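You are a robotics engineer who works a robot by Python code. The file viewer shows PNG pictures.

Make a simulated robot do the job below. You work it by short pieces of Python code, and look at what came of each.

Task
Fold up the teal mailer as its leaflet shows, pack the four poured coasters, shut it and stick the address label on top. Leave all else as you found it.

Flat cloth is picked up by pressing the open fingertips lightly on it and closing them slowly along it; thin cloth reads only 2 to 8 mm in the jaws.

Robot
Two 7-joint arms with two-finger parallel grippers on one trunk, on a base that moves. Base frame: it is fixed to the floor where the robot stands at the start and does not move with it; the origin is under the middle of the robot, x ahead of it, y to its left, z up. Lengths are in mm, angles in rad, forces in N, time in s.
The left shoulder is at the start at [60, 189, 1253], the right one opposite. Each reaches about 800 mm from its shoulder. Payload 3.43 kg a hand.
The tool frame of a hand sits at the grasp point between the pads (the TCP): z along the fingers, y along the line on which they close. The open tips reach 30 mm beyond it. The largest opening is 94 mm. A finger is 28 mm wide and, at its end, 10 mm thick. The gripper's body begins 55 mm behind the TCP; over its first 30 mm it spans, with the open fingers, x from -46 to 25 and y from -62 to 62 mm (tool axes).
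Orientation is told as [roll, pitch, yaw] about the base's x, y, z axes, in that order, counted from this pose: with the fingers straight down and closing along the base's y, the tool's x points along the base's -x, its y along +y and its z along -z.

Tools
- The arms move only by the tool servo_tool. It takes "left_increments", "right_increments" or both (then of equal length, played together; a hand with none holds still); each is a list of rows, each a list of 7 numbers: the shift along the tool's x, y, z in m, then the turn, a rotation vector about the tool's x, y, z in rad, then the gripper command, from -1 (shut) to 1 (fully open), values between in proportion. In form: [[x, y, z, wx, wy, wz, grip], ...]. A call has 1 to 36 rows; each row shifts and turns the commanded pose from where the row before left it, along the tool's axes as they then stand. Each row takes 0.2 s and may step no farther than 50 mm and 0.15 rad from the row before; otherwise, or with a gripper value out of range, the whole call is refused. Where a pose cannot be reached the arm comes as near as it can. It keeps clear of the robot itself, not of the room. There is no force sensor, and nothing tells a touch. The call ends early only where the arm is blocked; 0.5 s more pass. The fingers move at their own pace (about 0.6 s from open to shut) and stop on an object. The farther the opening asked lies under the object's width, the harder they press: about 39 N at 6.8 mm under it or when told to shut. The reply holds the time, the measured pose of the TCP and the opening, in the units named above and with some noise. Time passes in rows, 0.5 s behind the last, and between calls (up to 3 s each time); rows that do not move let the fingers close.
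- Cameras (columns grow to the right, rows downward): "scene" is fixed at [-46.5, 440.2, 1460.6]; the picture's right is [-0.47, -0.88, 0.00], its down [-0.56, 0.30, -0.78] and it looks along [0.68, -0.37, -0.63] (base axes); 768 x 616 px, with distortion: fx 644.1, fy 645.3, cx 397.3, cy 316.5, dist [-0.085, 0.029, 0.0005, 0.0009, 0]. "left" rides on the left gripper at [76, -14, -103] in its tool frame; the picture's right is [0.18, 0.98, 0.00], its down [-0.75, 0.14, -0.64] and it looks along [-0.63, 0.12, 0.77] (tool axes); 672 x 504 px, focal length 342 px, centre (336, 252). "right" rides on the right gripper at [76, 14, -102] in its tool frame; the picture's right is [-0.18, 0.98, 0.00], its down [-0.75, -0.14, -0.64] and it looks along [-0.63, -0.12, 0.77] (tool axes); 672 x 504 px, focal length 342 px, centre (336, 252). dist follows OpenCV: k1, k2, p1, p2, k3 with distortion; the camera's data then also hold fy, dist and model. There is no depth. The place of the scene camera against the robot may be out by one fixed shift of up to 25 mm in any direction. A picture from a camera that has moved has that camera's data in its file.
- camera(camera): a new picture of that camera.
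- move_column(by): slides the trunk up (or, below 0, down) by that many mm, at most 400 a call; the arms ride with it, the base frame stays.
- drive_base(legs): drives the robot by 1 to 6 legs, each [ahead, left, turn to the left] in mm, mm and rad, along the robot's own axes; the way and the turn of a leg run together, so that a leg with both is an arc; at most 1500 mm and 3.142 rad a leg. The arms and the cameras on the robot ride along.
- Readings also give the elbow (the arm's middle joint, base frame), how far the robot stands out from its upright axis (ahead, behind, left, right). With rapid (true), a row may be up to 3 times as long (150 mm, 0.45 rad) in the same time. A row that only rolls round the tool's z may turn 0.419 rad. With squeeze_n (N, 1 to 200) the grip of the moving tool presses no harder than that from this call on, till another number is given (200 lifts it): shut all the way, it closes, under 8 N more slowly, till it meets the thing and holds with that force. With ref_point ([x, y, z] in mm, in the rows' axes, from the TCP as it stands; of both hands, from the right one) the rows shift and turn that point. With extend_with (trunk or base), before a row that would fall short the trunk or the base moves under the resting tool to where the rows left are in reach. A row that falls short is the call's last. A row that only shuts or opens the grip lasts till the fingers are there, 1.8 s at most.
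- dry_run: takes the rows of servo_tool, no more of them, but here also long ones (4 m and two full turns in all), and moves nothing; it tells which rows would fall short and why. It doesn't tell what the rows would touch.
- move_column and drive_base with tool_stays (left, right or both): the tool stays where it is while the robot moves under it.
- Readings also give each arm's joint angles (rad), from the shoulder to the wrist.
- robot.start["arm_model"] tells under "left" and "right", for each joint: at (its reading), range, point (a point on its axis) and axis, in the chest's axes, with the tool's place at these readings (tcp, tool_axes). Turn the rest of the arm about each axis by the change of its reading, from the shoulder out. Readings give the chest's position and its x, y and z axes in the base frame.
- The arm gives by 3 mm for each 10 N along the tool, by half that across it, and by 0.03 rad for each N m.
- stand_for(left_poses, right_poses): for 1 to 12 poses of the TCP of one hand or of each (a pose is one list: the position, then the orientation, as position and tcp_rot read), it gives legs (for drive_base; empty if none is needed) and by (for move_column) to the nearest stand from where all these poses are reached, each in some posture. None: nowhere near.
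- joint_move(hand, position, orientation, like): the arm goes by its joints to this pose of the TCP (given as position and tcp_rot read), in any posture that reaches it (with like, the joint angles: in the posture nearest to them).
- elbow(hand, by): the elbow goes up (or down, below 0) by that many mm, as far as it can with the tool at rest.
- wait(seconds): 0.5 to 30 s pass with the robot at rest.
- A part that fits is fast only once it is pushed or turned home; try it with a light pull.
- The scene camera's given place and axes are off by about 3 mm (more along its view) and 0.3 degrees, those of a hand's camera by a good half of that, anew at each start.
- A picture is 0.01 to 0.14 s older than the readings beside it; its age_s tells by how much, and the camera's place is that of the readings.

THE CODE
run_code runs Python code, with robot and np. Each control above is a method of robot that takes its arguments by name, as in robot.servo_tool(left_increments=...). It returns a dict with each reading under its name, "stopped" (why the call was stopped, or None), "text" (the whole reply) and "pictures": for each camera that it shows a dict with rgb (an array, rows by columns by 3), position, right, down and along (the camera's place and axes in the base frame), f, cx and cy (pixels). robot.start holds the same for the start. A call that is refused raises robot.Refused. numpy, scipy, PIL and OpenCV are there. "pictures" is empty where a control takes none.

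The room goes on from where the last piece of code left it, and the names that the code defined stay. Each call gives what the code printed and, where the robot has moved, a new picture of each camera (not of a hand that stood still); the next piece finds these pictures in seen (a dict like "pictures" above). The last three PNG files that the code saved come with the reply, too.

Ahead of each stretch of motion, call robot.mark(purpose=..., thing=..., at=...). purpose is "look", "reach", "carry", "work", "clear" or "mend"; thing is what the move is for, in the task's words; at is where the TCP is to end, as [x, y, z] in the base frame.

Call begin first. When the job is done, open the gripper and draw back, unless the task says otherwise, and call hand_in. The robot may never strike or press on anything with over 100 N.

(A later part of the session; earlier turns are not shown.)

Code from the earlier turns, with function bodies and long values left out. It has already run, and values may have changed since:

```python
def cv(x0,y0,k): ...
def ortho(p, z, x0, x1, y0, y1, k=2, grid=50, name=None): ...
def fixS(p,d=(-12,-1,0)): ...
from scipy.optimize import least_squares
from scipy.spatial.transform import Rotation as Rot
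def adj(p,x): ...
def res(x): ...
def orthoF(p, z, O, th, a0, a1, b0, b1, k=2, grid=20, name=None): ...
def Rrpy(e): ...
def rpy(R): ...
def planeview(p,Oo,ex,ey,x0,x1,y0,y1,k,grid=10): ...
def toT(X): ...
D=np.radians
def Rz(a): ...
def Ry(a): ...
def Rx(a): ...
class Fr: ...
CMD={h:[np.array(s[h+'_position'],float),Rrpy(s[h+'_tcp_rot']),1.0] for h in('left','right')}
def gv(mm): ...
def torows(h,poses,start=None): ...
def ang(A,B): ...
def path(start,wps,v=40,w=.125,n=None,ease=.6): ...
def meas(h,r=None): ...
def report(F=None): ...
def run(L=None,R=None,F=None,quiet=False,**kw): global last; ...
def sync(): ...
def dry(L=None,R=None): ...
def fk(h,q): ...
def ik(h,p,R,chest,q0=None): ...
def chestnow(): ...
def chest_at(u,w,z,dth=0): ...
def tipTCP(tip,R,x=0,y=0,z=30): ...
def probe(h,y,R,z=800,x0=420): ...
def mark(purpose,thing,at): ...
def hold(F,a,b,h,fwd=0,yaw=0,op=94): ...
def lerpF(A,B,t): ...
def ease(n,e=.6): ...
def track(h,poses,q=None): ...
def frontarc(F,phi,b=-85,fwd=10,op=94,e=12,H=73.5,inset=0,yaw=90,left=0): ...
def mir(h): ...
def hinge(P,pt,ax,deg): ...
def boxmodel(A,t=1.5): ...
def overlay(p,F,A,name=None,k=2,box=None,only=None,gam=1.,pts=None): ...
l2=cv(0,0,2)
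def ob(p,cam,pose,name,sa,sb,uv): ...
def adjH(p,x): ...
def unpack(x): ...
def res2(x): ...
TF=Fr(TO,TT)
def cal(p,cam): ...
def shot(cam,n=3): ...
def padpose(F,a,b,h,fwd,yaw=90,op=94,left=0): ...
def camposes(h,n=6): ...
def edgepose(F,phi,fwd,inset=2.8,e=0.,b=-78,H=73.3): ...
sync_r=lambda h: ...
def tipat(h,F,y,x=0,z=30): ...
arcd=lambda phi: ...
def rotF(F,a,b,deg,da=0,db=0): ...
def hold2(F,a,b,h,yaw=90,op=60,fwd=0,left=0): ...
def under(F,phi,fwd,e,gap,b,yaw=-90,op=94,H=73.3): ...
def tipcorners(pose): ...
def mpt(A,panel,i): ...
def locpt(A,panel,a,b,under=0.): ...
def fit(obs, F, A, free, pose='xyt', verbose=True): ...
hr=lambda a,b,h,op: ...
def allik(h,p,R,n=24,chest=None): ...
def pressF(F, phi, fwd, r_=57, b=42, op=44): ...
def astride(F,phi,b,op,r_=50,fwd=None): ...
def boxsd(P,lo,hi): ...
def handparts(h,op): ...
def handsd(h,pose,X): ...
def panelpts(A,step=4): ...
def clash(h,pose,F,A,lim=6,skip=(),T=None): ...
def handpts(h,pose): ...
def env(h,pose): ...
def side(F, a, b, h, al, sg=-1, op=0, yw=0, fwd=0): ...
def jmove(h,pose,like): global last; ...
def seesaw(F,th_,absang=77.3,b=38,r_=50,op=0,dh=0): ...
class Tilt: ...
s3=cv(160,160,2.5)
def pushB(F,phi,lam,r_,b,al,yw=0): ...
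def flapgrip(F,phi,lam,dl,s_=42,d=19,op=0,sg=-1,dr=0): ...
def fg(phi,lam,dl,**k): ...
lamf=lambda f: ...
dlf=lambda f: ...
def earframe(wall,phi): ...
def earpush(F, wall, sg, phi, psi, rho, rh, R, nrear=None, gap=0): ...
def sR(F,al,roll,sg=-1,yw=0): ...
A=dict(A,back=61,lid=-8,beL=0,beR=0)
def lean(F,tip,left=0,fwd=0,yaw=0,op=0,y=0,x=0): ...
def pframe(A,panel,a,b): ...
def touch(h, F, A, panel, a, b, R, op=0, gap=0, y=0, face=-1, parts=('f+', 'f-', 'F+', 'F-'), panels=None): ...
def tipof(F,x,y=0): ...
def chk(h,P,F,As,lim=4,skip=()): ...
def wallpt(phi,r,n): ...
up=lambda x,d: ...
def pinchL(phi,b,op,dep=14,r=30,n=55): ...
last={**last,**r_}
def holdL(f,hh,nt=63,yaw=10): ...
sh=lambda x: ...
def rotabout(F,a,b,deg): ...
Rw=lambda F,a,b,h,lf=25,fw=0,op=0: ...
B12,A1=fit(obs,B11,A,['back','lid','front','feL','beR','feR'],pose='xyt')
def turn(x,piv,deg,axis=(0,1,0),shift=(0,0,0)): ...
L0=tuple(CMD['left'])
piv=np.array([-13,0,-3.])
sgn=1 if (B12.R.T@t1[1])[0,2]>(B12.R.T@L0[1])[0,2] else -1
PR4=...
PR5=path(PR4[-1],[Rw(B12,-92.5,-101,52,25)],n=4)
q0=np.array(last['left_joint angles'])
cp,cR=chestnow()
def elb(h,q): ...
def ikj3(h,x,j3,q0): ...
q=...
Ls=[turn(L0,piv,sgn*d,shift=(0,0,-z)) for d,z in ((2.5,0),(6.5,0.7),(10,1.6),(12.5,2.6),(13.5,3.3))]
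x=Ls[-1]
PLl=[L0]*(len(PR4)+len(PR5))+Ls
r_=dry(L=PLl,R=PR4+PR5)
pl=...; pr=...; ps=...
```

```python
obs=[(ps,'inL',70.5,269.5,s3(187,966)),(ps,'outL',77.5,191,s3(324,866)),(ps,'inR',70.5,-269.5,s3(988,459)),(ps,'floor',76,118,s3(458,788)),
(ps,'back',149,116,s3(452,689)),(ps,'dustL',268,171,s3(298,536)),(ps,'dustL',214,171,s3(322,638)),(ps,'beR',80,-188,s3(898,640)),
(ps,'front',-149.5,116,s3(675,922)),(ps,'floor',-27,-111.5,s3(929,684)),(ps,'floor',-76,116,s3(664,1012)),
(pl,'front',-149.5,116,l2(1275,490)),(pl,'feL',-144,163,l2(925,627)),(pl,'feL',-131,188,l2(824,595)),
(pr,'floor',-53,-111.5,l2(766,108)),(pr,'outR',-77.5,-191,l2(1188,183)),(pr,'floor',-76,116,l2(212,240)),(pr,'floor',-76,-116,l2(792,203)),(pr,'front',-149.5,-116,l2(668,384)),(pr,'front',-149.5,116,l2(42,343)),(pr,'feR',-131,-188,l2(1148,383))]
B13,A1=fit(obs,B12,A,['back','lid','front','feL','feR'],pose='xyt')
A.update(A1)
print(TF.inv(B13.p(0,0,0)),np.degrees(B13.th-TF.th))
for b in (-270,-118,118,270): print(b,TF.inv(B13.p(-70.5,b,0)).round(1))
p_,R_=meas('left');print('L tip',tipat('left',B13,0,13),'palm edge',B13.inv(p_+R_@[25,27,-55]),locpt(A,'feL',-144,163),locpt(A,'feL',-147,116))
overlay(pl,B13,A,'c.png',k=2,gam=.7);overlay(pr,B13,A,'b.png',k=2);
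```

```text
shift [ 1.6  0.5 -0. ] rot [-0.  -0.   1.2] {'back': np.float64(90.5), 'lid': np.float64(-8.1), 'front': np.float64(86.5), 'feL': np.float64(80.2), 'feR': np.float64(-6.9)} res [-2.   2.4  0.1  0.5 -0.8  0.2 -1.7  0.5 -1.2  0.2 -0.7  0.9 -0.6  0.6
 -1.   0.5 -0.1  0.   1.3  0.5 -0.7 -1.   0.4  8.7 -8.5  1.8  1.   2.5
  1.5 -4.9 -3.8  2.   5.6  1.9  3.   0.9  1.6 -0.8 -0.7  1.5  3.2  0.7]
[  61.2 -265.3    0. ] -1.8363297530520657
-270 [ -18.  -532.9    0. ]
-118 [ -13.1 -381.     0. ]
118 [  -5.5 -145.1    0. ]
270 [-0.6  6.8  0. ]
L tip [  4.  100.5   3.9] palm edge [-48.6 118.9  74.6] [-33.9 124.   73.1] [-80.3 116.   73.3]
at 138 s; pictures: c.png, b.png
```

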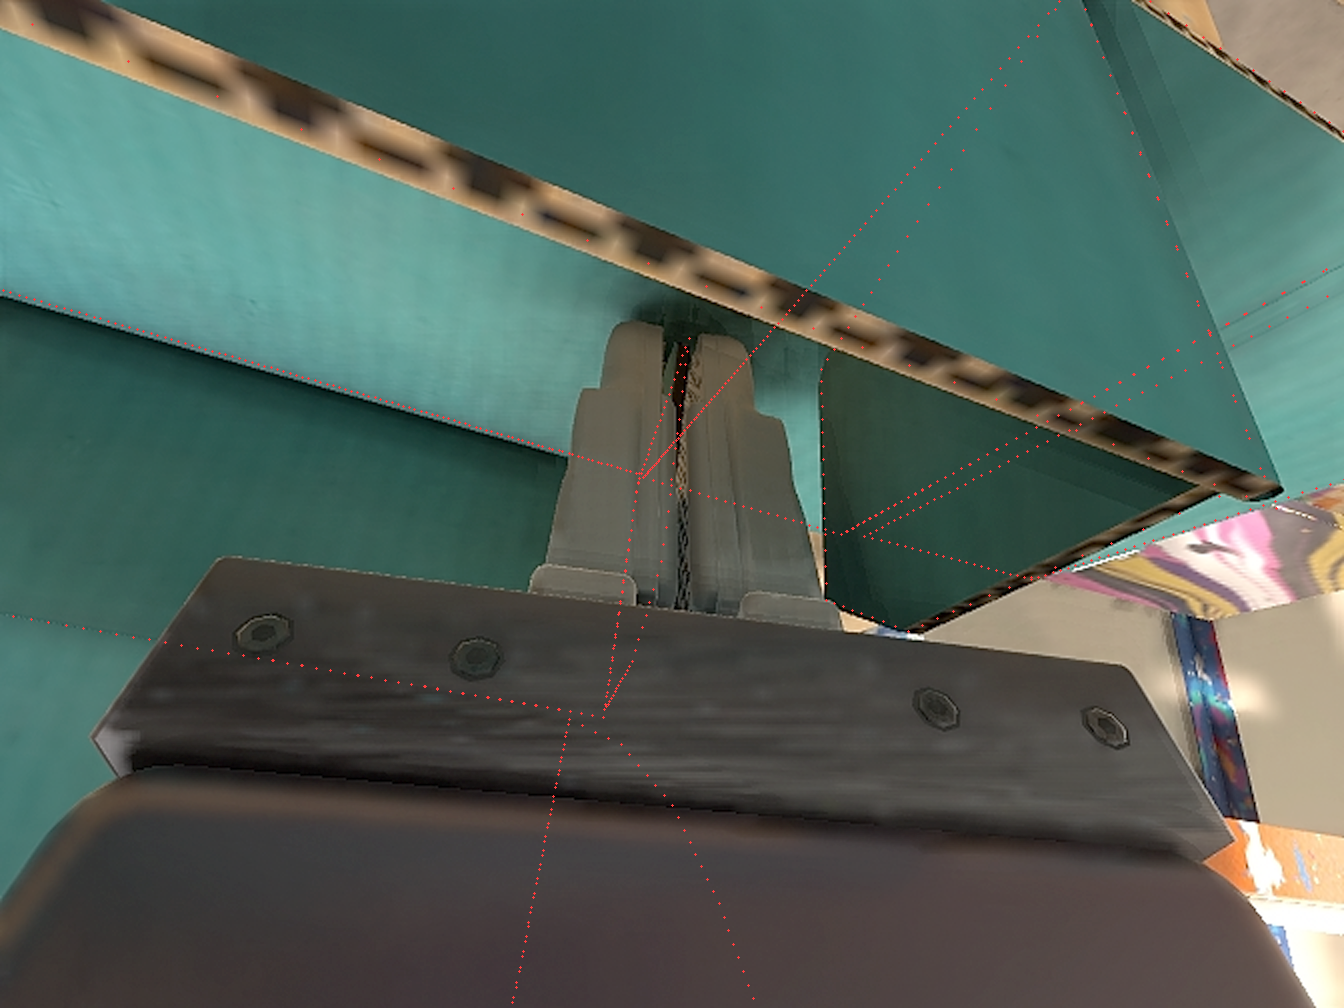

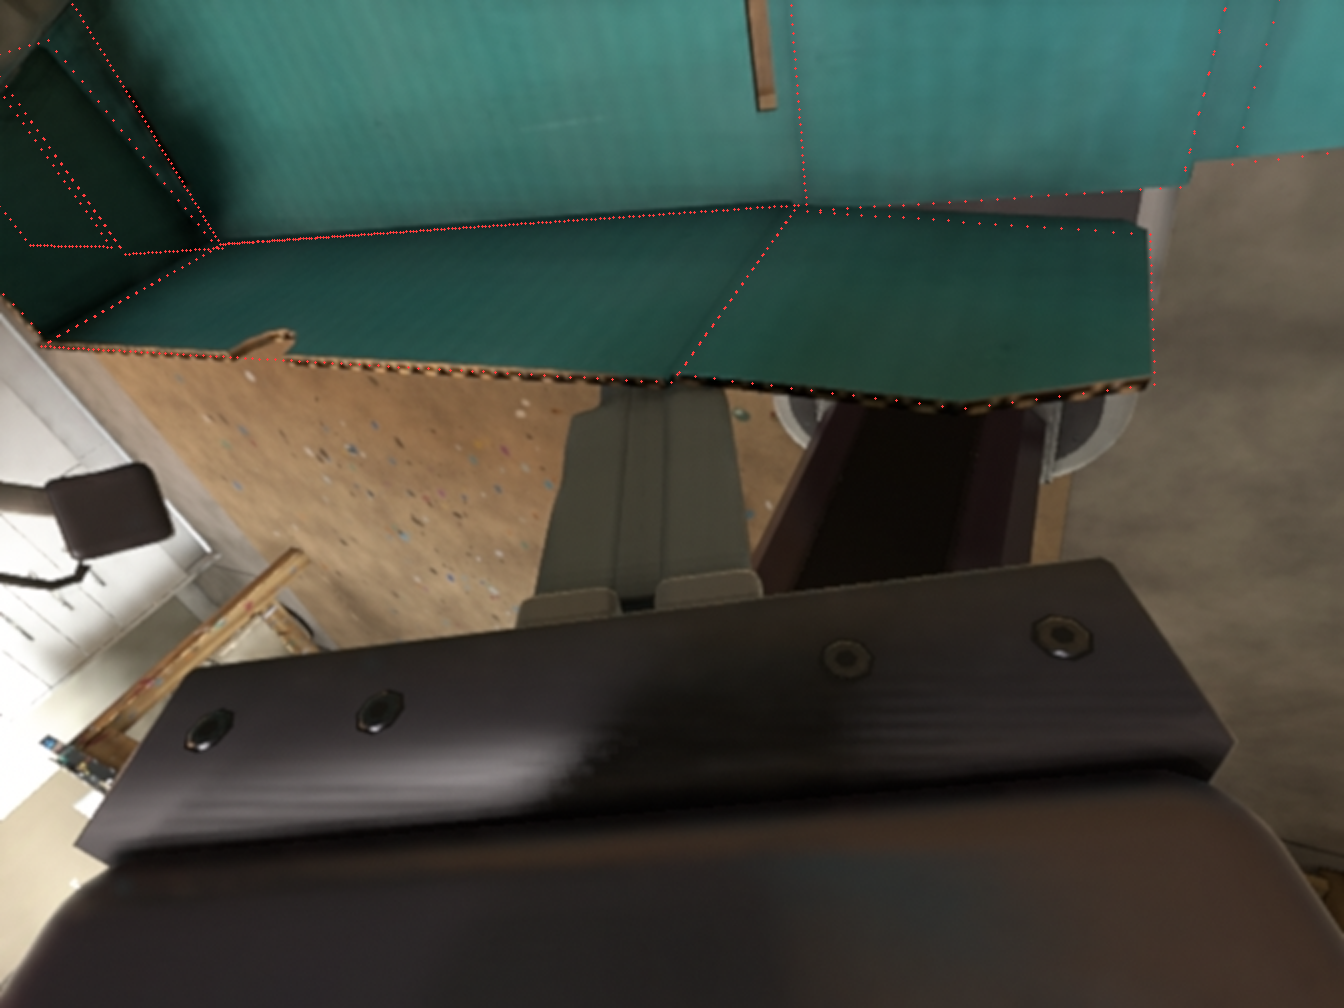

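```python
def ikc(h,x,q0,dch=(0,0,0),lim=.04):
    cp,cR=chestnow();cp=cp+TF.R@np.array(dch,float);return ik(h,x[0],x[1],(cp,cR),q0)
Lc=tuple(CMD['left']);Lt=turn(Lc,np.array([13,0,30.]),sgn*2.5)
q0=np.array(last['left_joint angles'])
for d in [(0,0,0),(0,0,40),(0,0,80),(0,0,-40),(0,0,-80),(0,0,-120),(-40,0,0),(-80,0,0),(40,0,0),(0,-40,0),(0,40,0),(0,80,0)]:
    q,e=ikc('left',Lt,q0,d);print(d,q.round(2).tolist(),round(e,1))
```

```text
(0, 0, 0) [-0.26, 0.13, 1.63, 1.24, -2.53, 0.39, 2.97] 15.3
(0, 0, 40) [-0.27, 0.34, 1.63, 1.07, -2.52, 0.42, 2.97] 22.1
(0, 0, 80) [-0.28, 0.55, 1.63, 0.87, -2.51, 0.43, 2.97] 25.6
(0, 0, -40) [-0.24, -0.07, 1.63, 1.39, -2.55, 0.35, 2.97] 5.3
(0, 0, -80) [-0.23, -0.2, 1.53, 1.56, -2.53, 0.31, 2.94] 0.0
(0, 0, -120) [-0.23, -0.24, 1.34, 1.74, -2.44, 0.28, 2.84] 0.0
(-40, 0, 0) [-0.2, 0.2, 1.63, 1.09, -2.59, 0.32, 2.97] 2.1
(-80, 0, 0) [-0.17, 0.36, 1.47, 1.03, -2.56, 0.27, 2.92] 0.0
(40, 0, 0) [-0.33, 0.06, 1.63, 1.38, -2.45, 0.44, 2.97] 29.5
(0, -40, 0) [-0.11, 0.12, 1.63, 1.26, -2.68, 0.38, 2.97] 21.9
(0, 40, 0) [-0.4, 0.15, 1.63, 1.2, -2.39, 0.4, 2.97] 6.7
(0, 80, 0) [-0.53, 0.22, 1.56, 1.19, -2.26, 0.42, 2.97] 0.0
at 138 s; pictures: none, as the robot has not moved
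```

```python
tests=[('earF0',(-105,-165,25),30,0),('earF1',(-35,-122,25),30,0),('earF2',(-48,-76,30),30,0),('out',(-30,-200,40),35,0),('corner',(-72,-262,-10),40,0),('mid',(-35,-215,80),45,0),('top',(-15,-125,125),40,5),('over',(-15,-75,85),25,8),('down',(-15,-100,40),12,8),('end',(-15,-113,20),3,8),('press',(-15,-114,76),5,8)]
for dz in (0,-85):
    q=np.array(last['right_joint angles']);print(dz)
    for nm,tip,lf,fw in tests:
        q,e=ikc('right',lean(B13,tip,lf,fw,-180),q,(0,0,dz));print(' ',nm,q.round(2).tolist(),round(e,1))
```

```text
0
  earF0 [0.21, 0.24, 1.35, 1.61, -1.68, -0.52, -1.66] 0.0
  earF1 [0.02, 0.42, 1.14, 1.49, -1.72, -0.53, -1.38] 0.0
  earF2 [-0.15, 0.35, 1.2, 1.49, -1.56, -0.52, -1.37] 0.0
  out [0.34, 0.48, 1.05, 1.49, -2.04, -0.66, -1.37] 0.0
  corner [0.64, 0.72, 1.05, 1.34, -2.22, -0.72, -1.52] 0.0
  mid [0.49, 0.48, 0.98, 1.51, -2.16, -0.87, -1.37] 0.0
  top [0.15, 0.19, 1.04, 1.69, -1.81, -0.73, -1.33] 0.0
  over [-0.22, 0.12, 1.17, 1.61, -1.53, -0.39, -1.28] 0.0
  down [-0.31, 0.25, 1.17, 1.53, -1.51, -0.15, -1.26] 0.0
  end [-0.38, 0.38, 1.07, 1.55, -1.49, 0.0, -1.24] 0.0
  press [-0.35, 0.37, 0.75, 1.87, -1.53, -0.03, -1.22] 0.0
-85
  earF0 [0.21, 0.03, 1.08, 1.96, -1.88, -0.55, -1.43] 0.0
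  earF1 [0.02, 0.23, 0.92, 1.79, -1.9, -0.56, -1.17] 0.0
  earF2 [-0.15, 0.17, 0.96, 1.8, -1.76, -0.53, -1.15] 0.0
  out [0.34, 0.28, 0.86, 1.75, -2.17, -0.73, -1.2] 0.0
  corner [0.64, 0.47, 0.93, 1.64, -2.28, -0.77, -1.43] 0.0
  mid [0.49, 0.28, 0.81, 1.75, -2.25, -0.95, -1.23] 0.0
  top [0.15, 0.04, 0.79, 1.91, -1.99, -0.79, -1.08] 0.0
  over [-0.22, 0.04, 0.81, 1.92, -1.85, -0.4, -0.93] 0.0
  down [-0.3, 0.23, 0.7, 1.96, -1.93, -0.17, -0.84] 0.0
  end [-0.38, 0.53, 0.31, 2.16, -1.91, 0.0, -0.82] 0.0
  press [-0.35, 0.61, -0.2, 2.46, -2.83, -0.12, 0.08] 0.1
at 138 s; pictures: none, as the robot has not moved
```

```python
mark('work','teal mailer: lower trunk so the left wrist can keep the front ear down',CMD['left'][0])
r_=robot.move_column(by=-85,tool_stays='both');last={**last,**r_};print(r_['text'][:200],r_['stopped'],last['chest position'])
report(B13)
p_,R_=meas('left');print('L tip',tipat('left',B13,0,13),'palm edge',B13.inv(p_+R_@[25,27,-57]))
pr=shot('right');pl=shot('left');ps=shot('scene')
overlay(pr,B13,A,'b.png',k=2);overlay(pl,B13,A,'c.png',k=2,gam=.7);overlay(ps,B13,A,'a.png',k=2.5,box=(160,160,640,616));
```

```text
t: 139.7
left_position: [341.5, 232.8, 837.2]
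left_tcp_rot: [-0.038, -0.444, 0.429]
left_opening: 6.2
left_joint angles: [-0.197, -0.019, 1.672, 1.281, -2.58, 0.255, 2.96]
left_elbow: [168.2, 202.0, 1 None [-0.3, -0.3, 1170.8]
left at [  2.4 101.3  36.6] err [ 0.1 -3.   5.2] rot err mrad [-0.5 50.4 -3. ] open 6.2 q [-0.2, -0.02, 1.67, 1.28, -2.58, 0.26, 2.96]
right at [ -94.7 -113.4   80.1] err [ 1.7 -1.3  0.9] rot err mrad [ 3.6 -1.1 -4. ] open 0.0 q [-0.2, 0.02, 1.31, 1.74, -1.45, -0.42, -1.42]
L tip [  3.8 100.5   3.9] palm edge [-49.8 118.7  76.4]
at 140 s; pictures: scene, b.png, c.png, a.png
```

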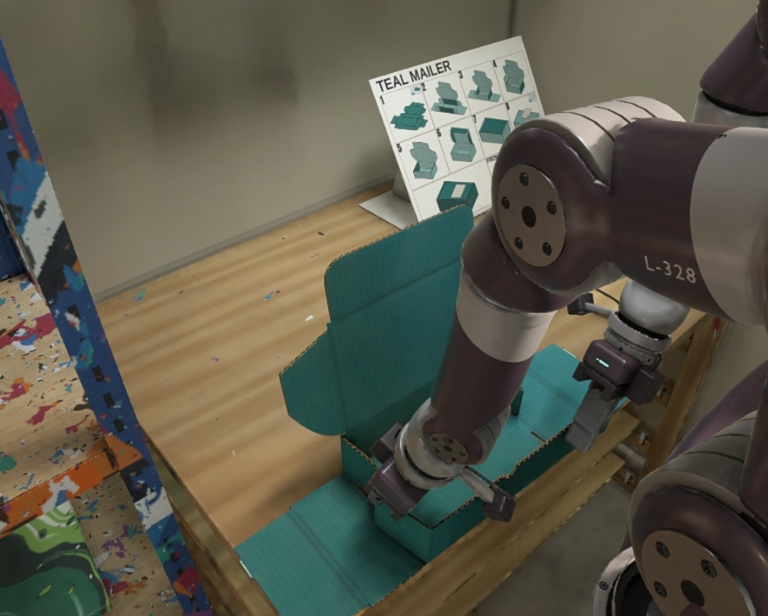

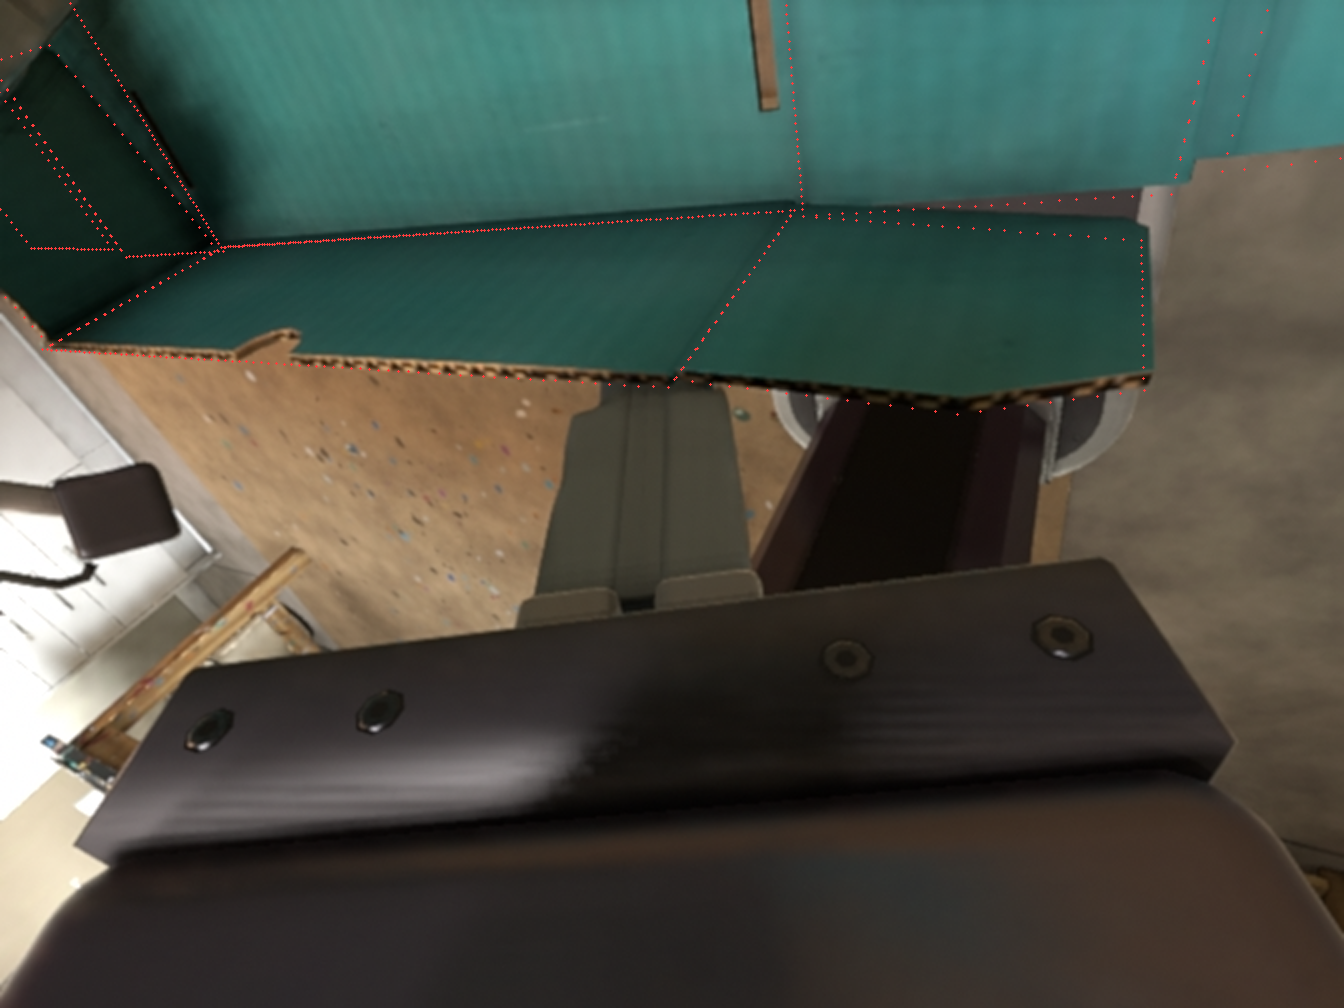

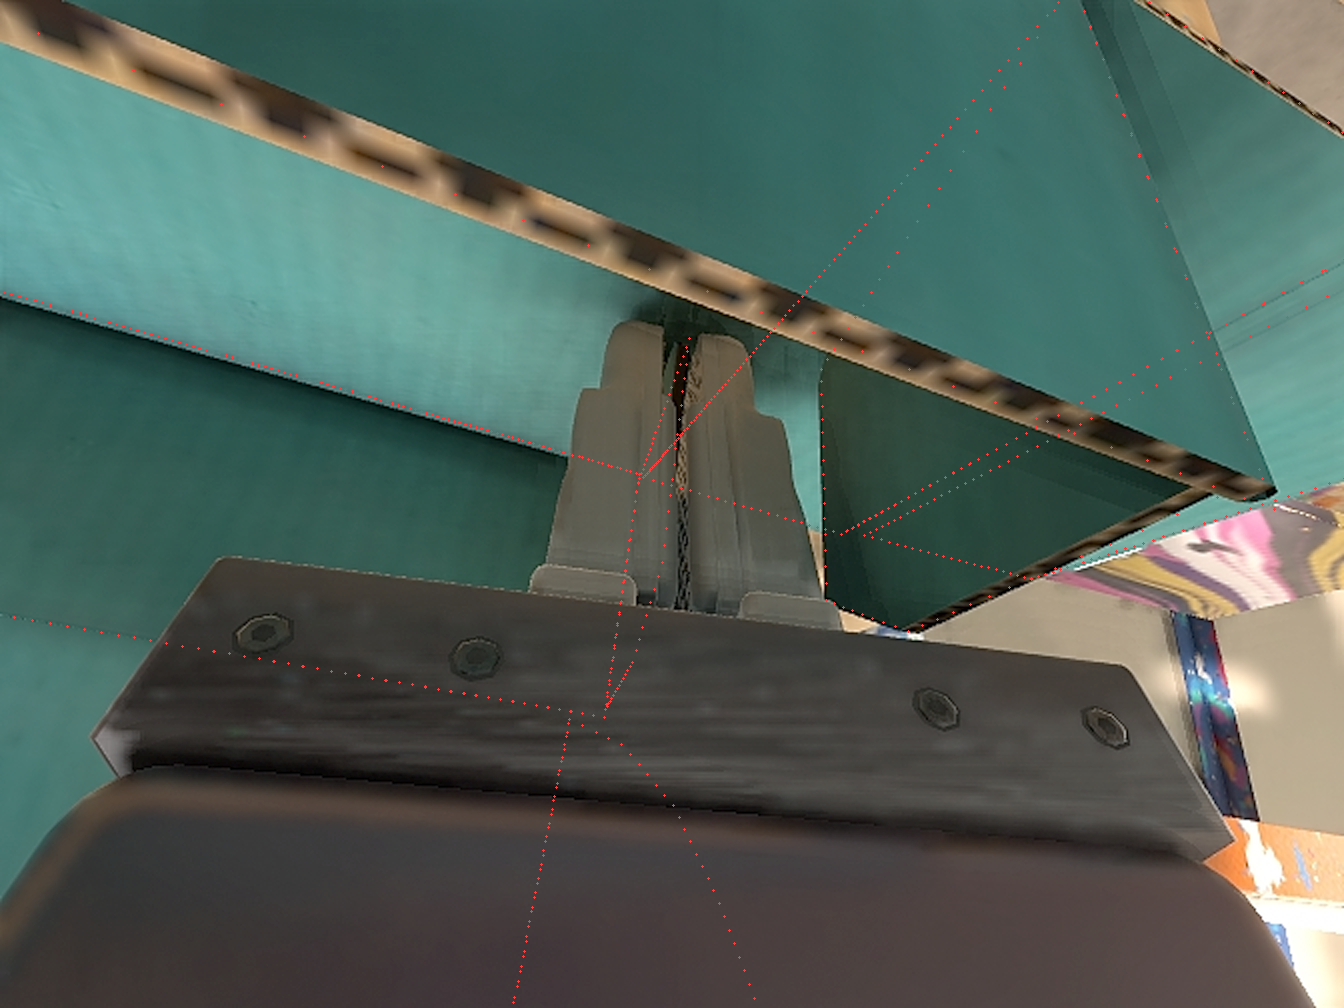

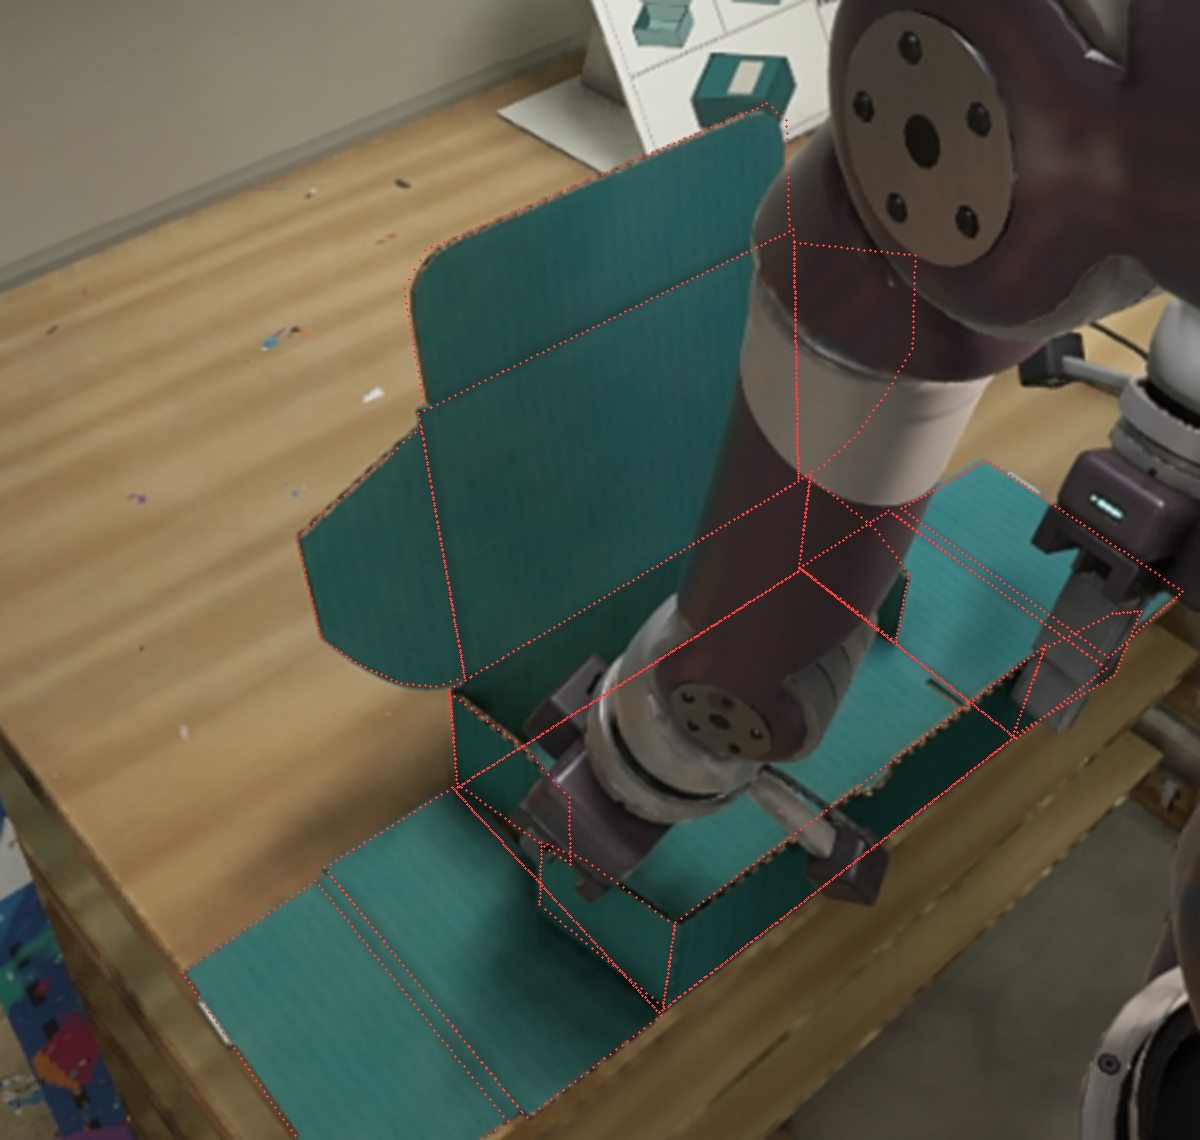

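```python
print(r_['text'])
```

```text
t: 139.7
left_position: [341.5, 232.8, 837.2]
left_tcp_rot: [-0.038, -0.444, 0.429]
left_opening: 6.2
left_joint angles: [-0.197, -0.019, 1.672, 1.281, -2.58, 0.255, 2.96]
left_elbow: [168.2, 202.0, 1277.4]
right_position: [287.0, 3.5, 880.7]
right_tcp_rot: [-0.44, 0.001, -2.975]
right_opening: 0.0
right_joint angles: [-0.197, 0.024, 1.306, 1.745, -1.454, -0.424, -1.421]
right_elbow: [250.2, -105.0, 1330.4]
right hand out of reach, approached as far as the arm can: row 1
trunk travel left (down, up): [-739.0, 251.0]
robot x, y, heading: [-2.7, -1.0, 0.221]
stands out: [412.0, 259.0, 266.0, 266.0]
chest position: [-0.3, -0.3, 1170.8]
chest axes: [[0.9753, 0.2208, -0.0001], [-0.2208, 0.9753, 0.0001], [0.0001, -0.0001, 1.0]]
at 140 s; pictures: none, as the robot has not moved
```

```python
print(robot.dry_run(right_increments=[[0,0,0,0,0,0,-1]])['text'])
print(robot.dry_run(right_increments=[[0,0,-.04,0,0,0,-1]]*2)['text'])
for d in (1,2,3,4,6):
    print(d,robot.dry_run(left_increments=[[0,0,0,0,sgn*D(d)/2,0,-1]]*2)['text'])
print(robot.start['text'][:1500])
```

```text
every row is in reach
every row is in reach
1 every row is in reach
2 every row is in reach
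3 every row is in reach
4 every row is in reach
6 every row is in reach
t: 0.0
left_position: [335.4, 416.5, 1086.9]
left_tcp_rot: [0.002, 0.001, -0.001]
left_opening: 94.1
left_joint angles: [0.714, 0.332, 0.386, 1.862, 0.01, 0.562, -0.723]
left_elbow: [196.8, 309.3, 1499.2]
right_position: [302.5, -178.9, 1064.8]
right_tcp_rot: [0.001, 0.0, -0.001]
right_opening: 94.0
right_joint angles: [-0.061, -0.052, 0.716, 2.157, -0.01, 0.318, 0.07]
right_elbow: [176.1, -184.1, 1513.1]
trunk travel left (down, up): [-825.0, 165.0]
robot x, y, heading: [-0.1, 2.3, 0.001]
stands out: [391.0, 230.0, 478.0, 264.0]
chest position: [6.7, -6.2, 1255.1]
chest axes: [[1.0, 0.0, -0.0054], [0.0, 1.0, 0.0045], [0.0054, -0.0045, 1.0]]
at 140 s; pictures: scene
```

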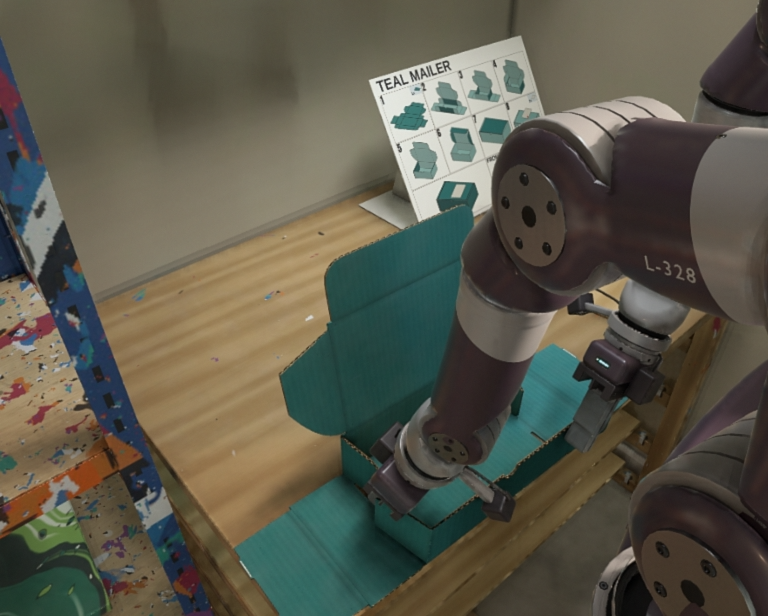

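```python
Lc=tuple(CMD['left']);Rc=tuple(CMD['right'])
Rn=(Rc[0]+B13.R@[4.5,0,0],Rc[1],-1.)
PL=[Lc,Lc]+[turn(Lc,piv,sgn*d) for d in (1.5,3.5,4.5)]
mark('work','teal mailer: stand front wall upright and hold it by its ear',Rn[0])
r_=run(L=PL,R=path(Rc,[Rn],n=2),F=B13);print([l for l in r_['text'].split('\n') if 'reach' in l or 'chest pos' in l])
p_,R_=meas('left');print('L tip',tipat('left',B13,0,13),'palm edge',B13.inv(p_+R_@[25,27,-57]))
A.update(front=90)
pr=shot('right');pl=shot('left');ps=shot('scene')
overlay(pl,B13,A,'c.png',k=2,gam=.7);overlay(ps,B13,A,'a.png',k=2.5,box=(160,160,640,616));
```

```text
left at [  6.3 101.   40.6] err [ 3.3 -3.4  9.9] rot err mrad [ 7.9 66.3 -5.5] open 6.1 q [-0.22, -0.02, 1.68, 1.31, -2.6, 0.35, 3.0]
right at [ -92.6 -114.    79.9] err [-0.6 -1.9  0.7] rot err mrad [ 0.6 -1.  -6. ] open 0.0 q [-0.19, 0.04, 1.29, 1.75, -1.47, -0.42, -1.41]
['chest position: [0.6, -0.3, 1170.5]']
L tip [  9.7 101.    8.1] palm edge [-48.2 117.4  77.6]
at 142 s; pictures: scene, right, left, c.png, a.png
```

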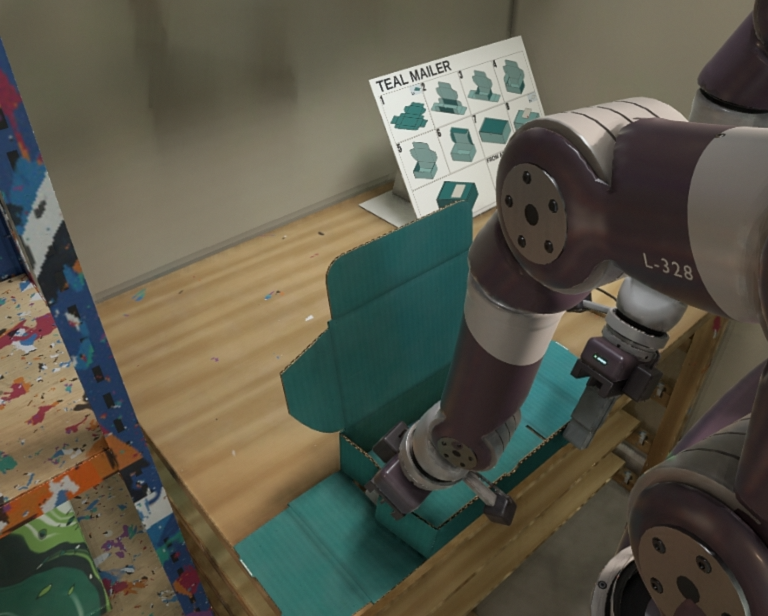

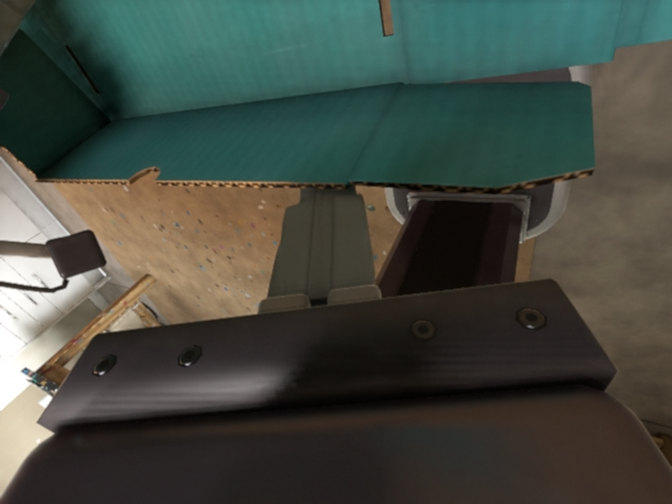

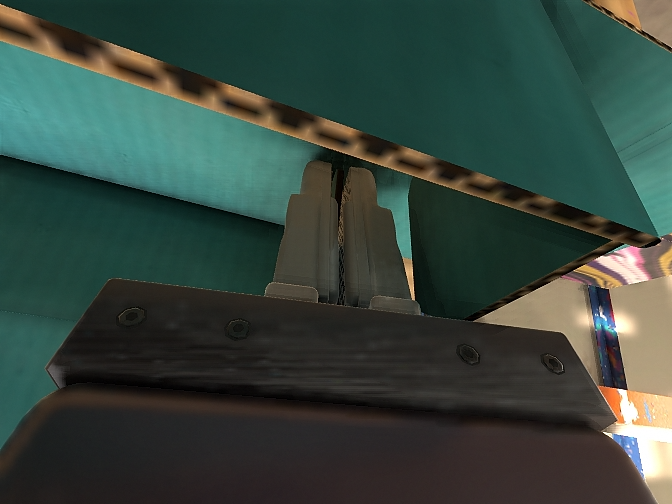

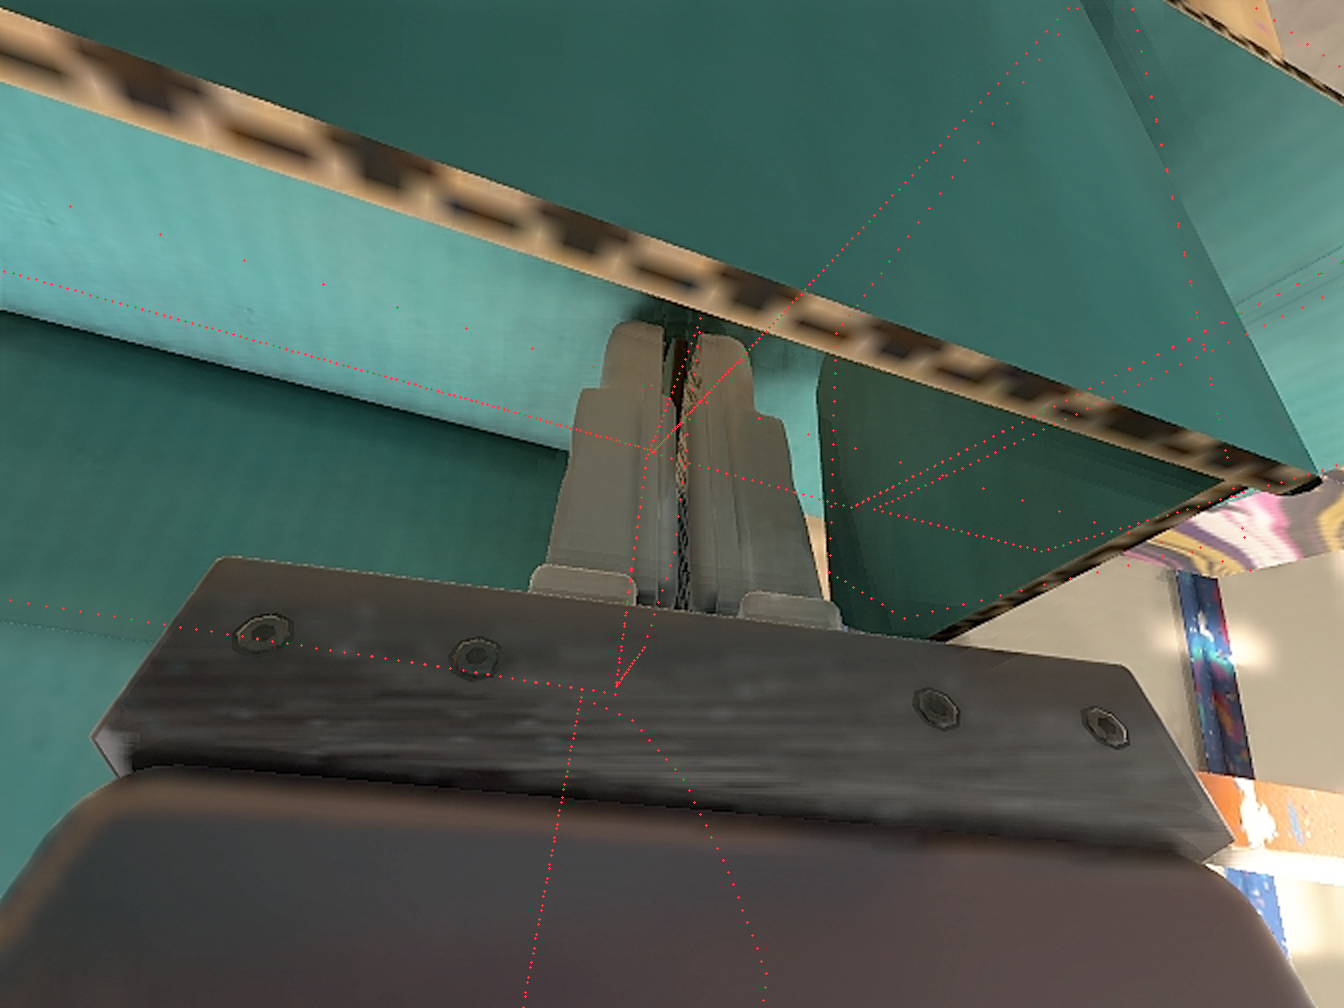

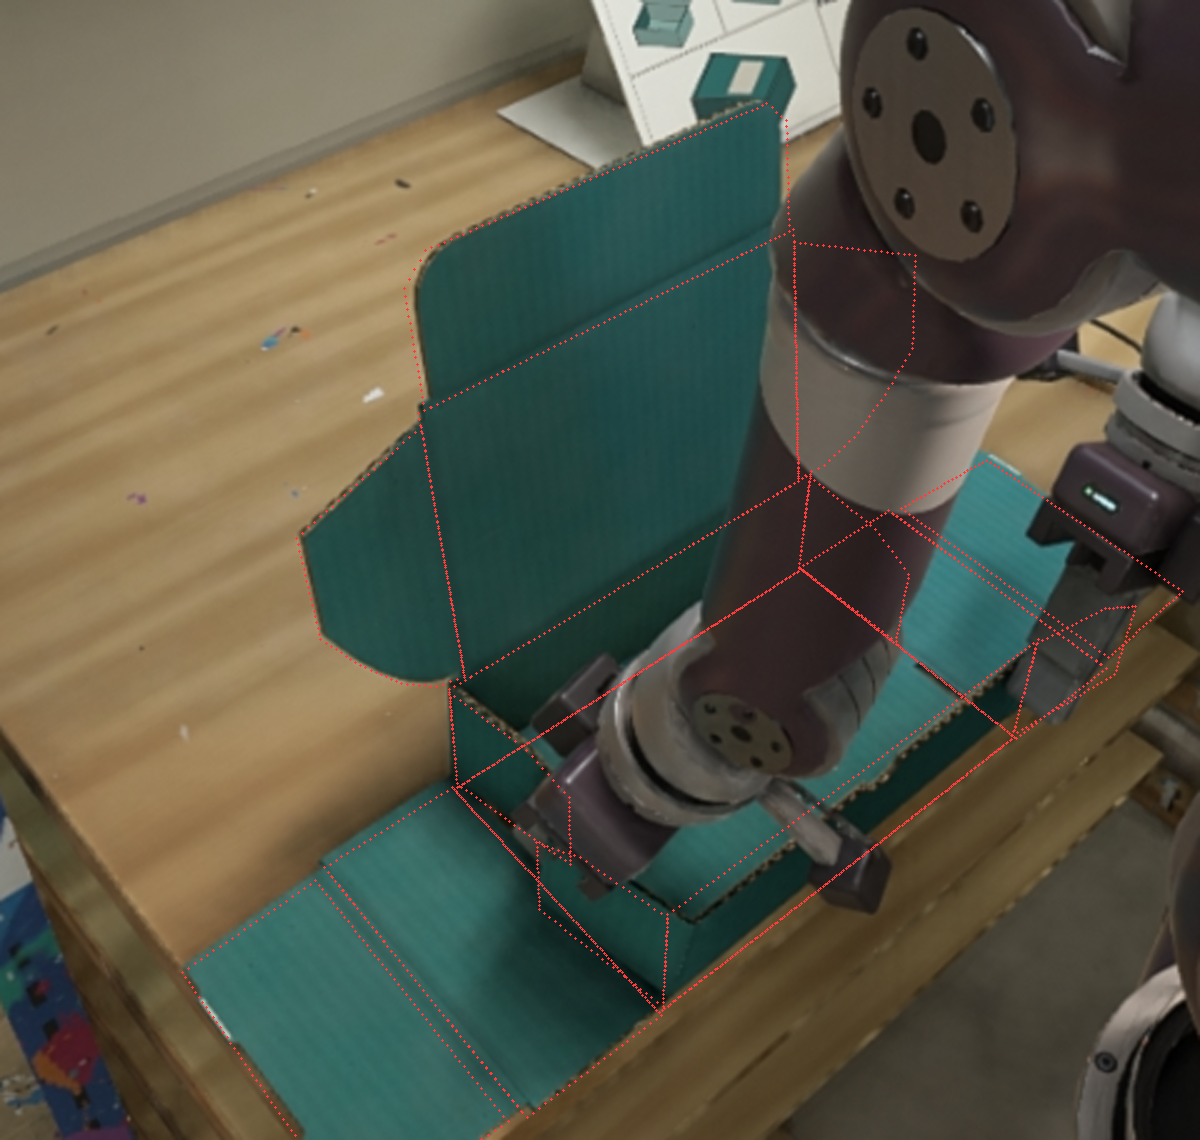

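```python
Lc=tuple(CMD['left']);Rc=tuple(CMD['right'])
PL=[turn(Lc,piv,-sgn*d,shift=(0,0,-z)) for d,z in ((1.5,0),(4,.5),(5.8,1))]
PR=path(Rc,[Rw(B13,-106,-112,48,26),Rw(B13,-114,-158,26,30)],v=20)
chk('right',PR,B13,{**A,'front':82},lim=5)
mark('mend','teal mailer: set its floor flat again',PL[-1][0])
r_=run(L=PL,R=PR,F=B13);print([l for l in r_['text'].split('\n') if 'reach' in l or 'chest pos' in l])
p_,R_=meas('left');print('L tip',tipat('left',B13,0,13),'palm edge',B13.inv(p_+R_@[25,27,-57]))
A.update(front=86)
pr=shot('right');pl=shot('left');ps=shot('scene')
overlay(pr,B13,A,'b.png',k=2);overlay(pl,B13,A,'c.png',k=2,gam=.7);overlay(ps,B13,A,'a.png',k=2.5,box=(160,160,640,616));
```

```text
[ -99. -104.   51.] op 0 [('f+', 'front', -1), ('f-', 'front', -1), ('F+', 'front', 4), ('F-', 'front', 4), ('f+', 'feR', -1), ('f-', 'feR', 2), ('F+', 'feR', 1)] (146, 235, 474)
[-107. -118.   46.] op 0 [('f+', 'feR', 5), ('F+', 'feR', 3)] (139, 228, 492)
[-110. -134.   39.] op 0 [('F+', 'feR', 4)] (130, 215, 509)
[-113. -151.   30.] op 0 [] (119, 200, 526)
[-114. -158.   26.] op 0 [] (114, 192, 534)
left at [  1.8 101.4  40.4] err [-0.3 -2.8  9.8] rot err mrad [ 5.  41.8 -2.4] open 6.2 q [-0.2, 0.0, 1.62, 1.32, -2.59, 0.25, 2.97]
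right at [-114.3 -173.9   53.1] err [-0.3 -0.9  1.1] rot err mrad [ 2.4 -0.  -3.8] open 0.0 q [0.18, 0.1, 1.42, 1.68, -1.63, -0.52, -1.67]
['chest position: [0.5, -0.7, 1170.5]']
L tip [  2.7 100.6   7.7] palm edge [-49.8 118.8  80.9]
at 143 s; pictures: scene, right, left, b.png, c.png, a.png
```

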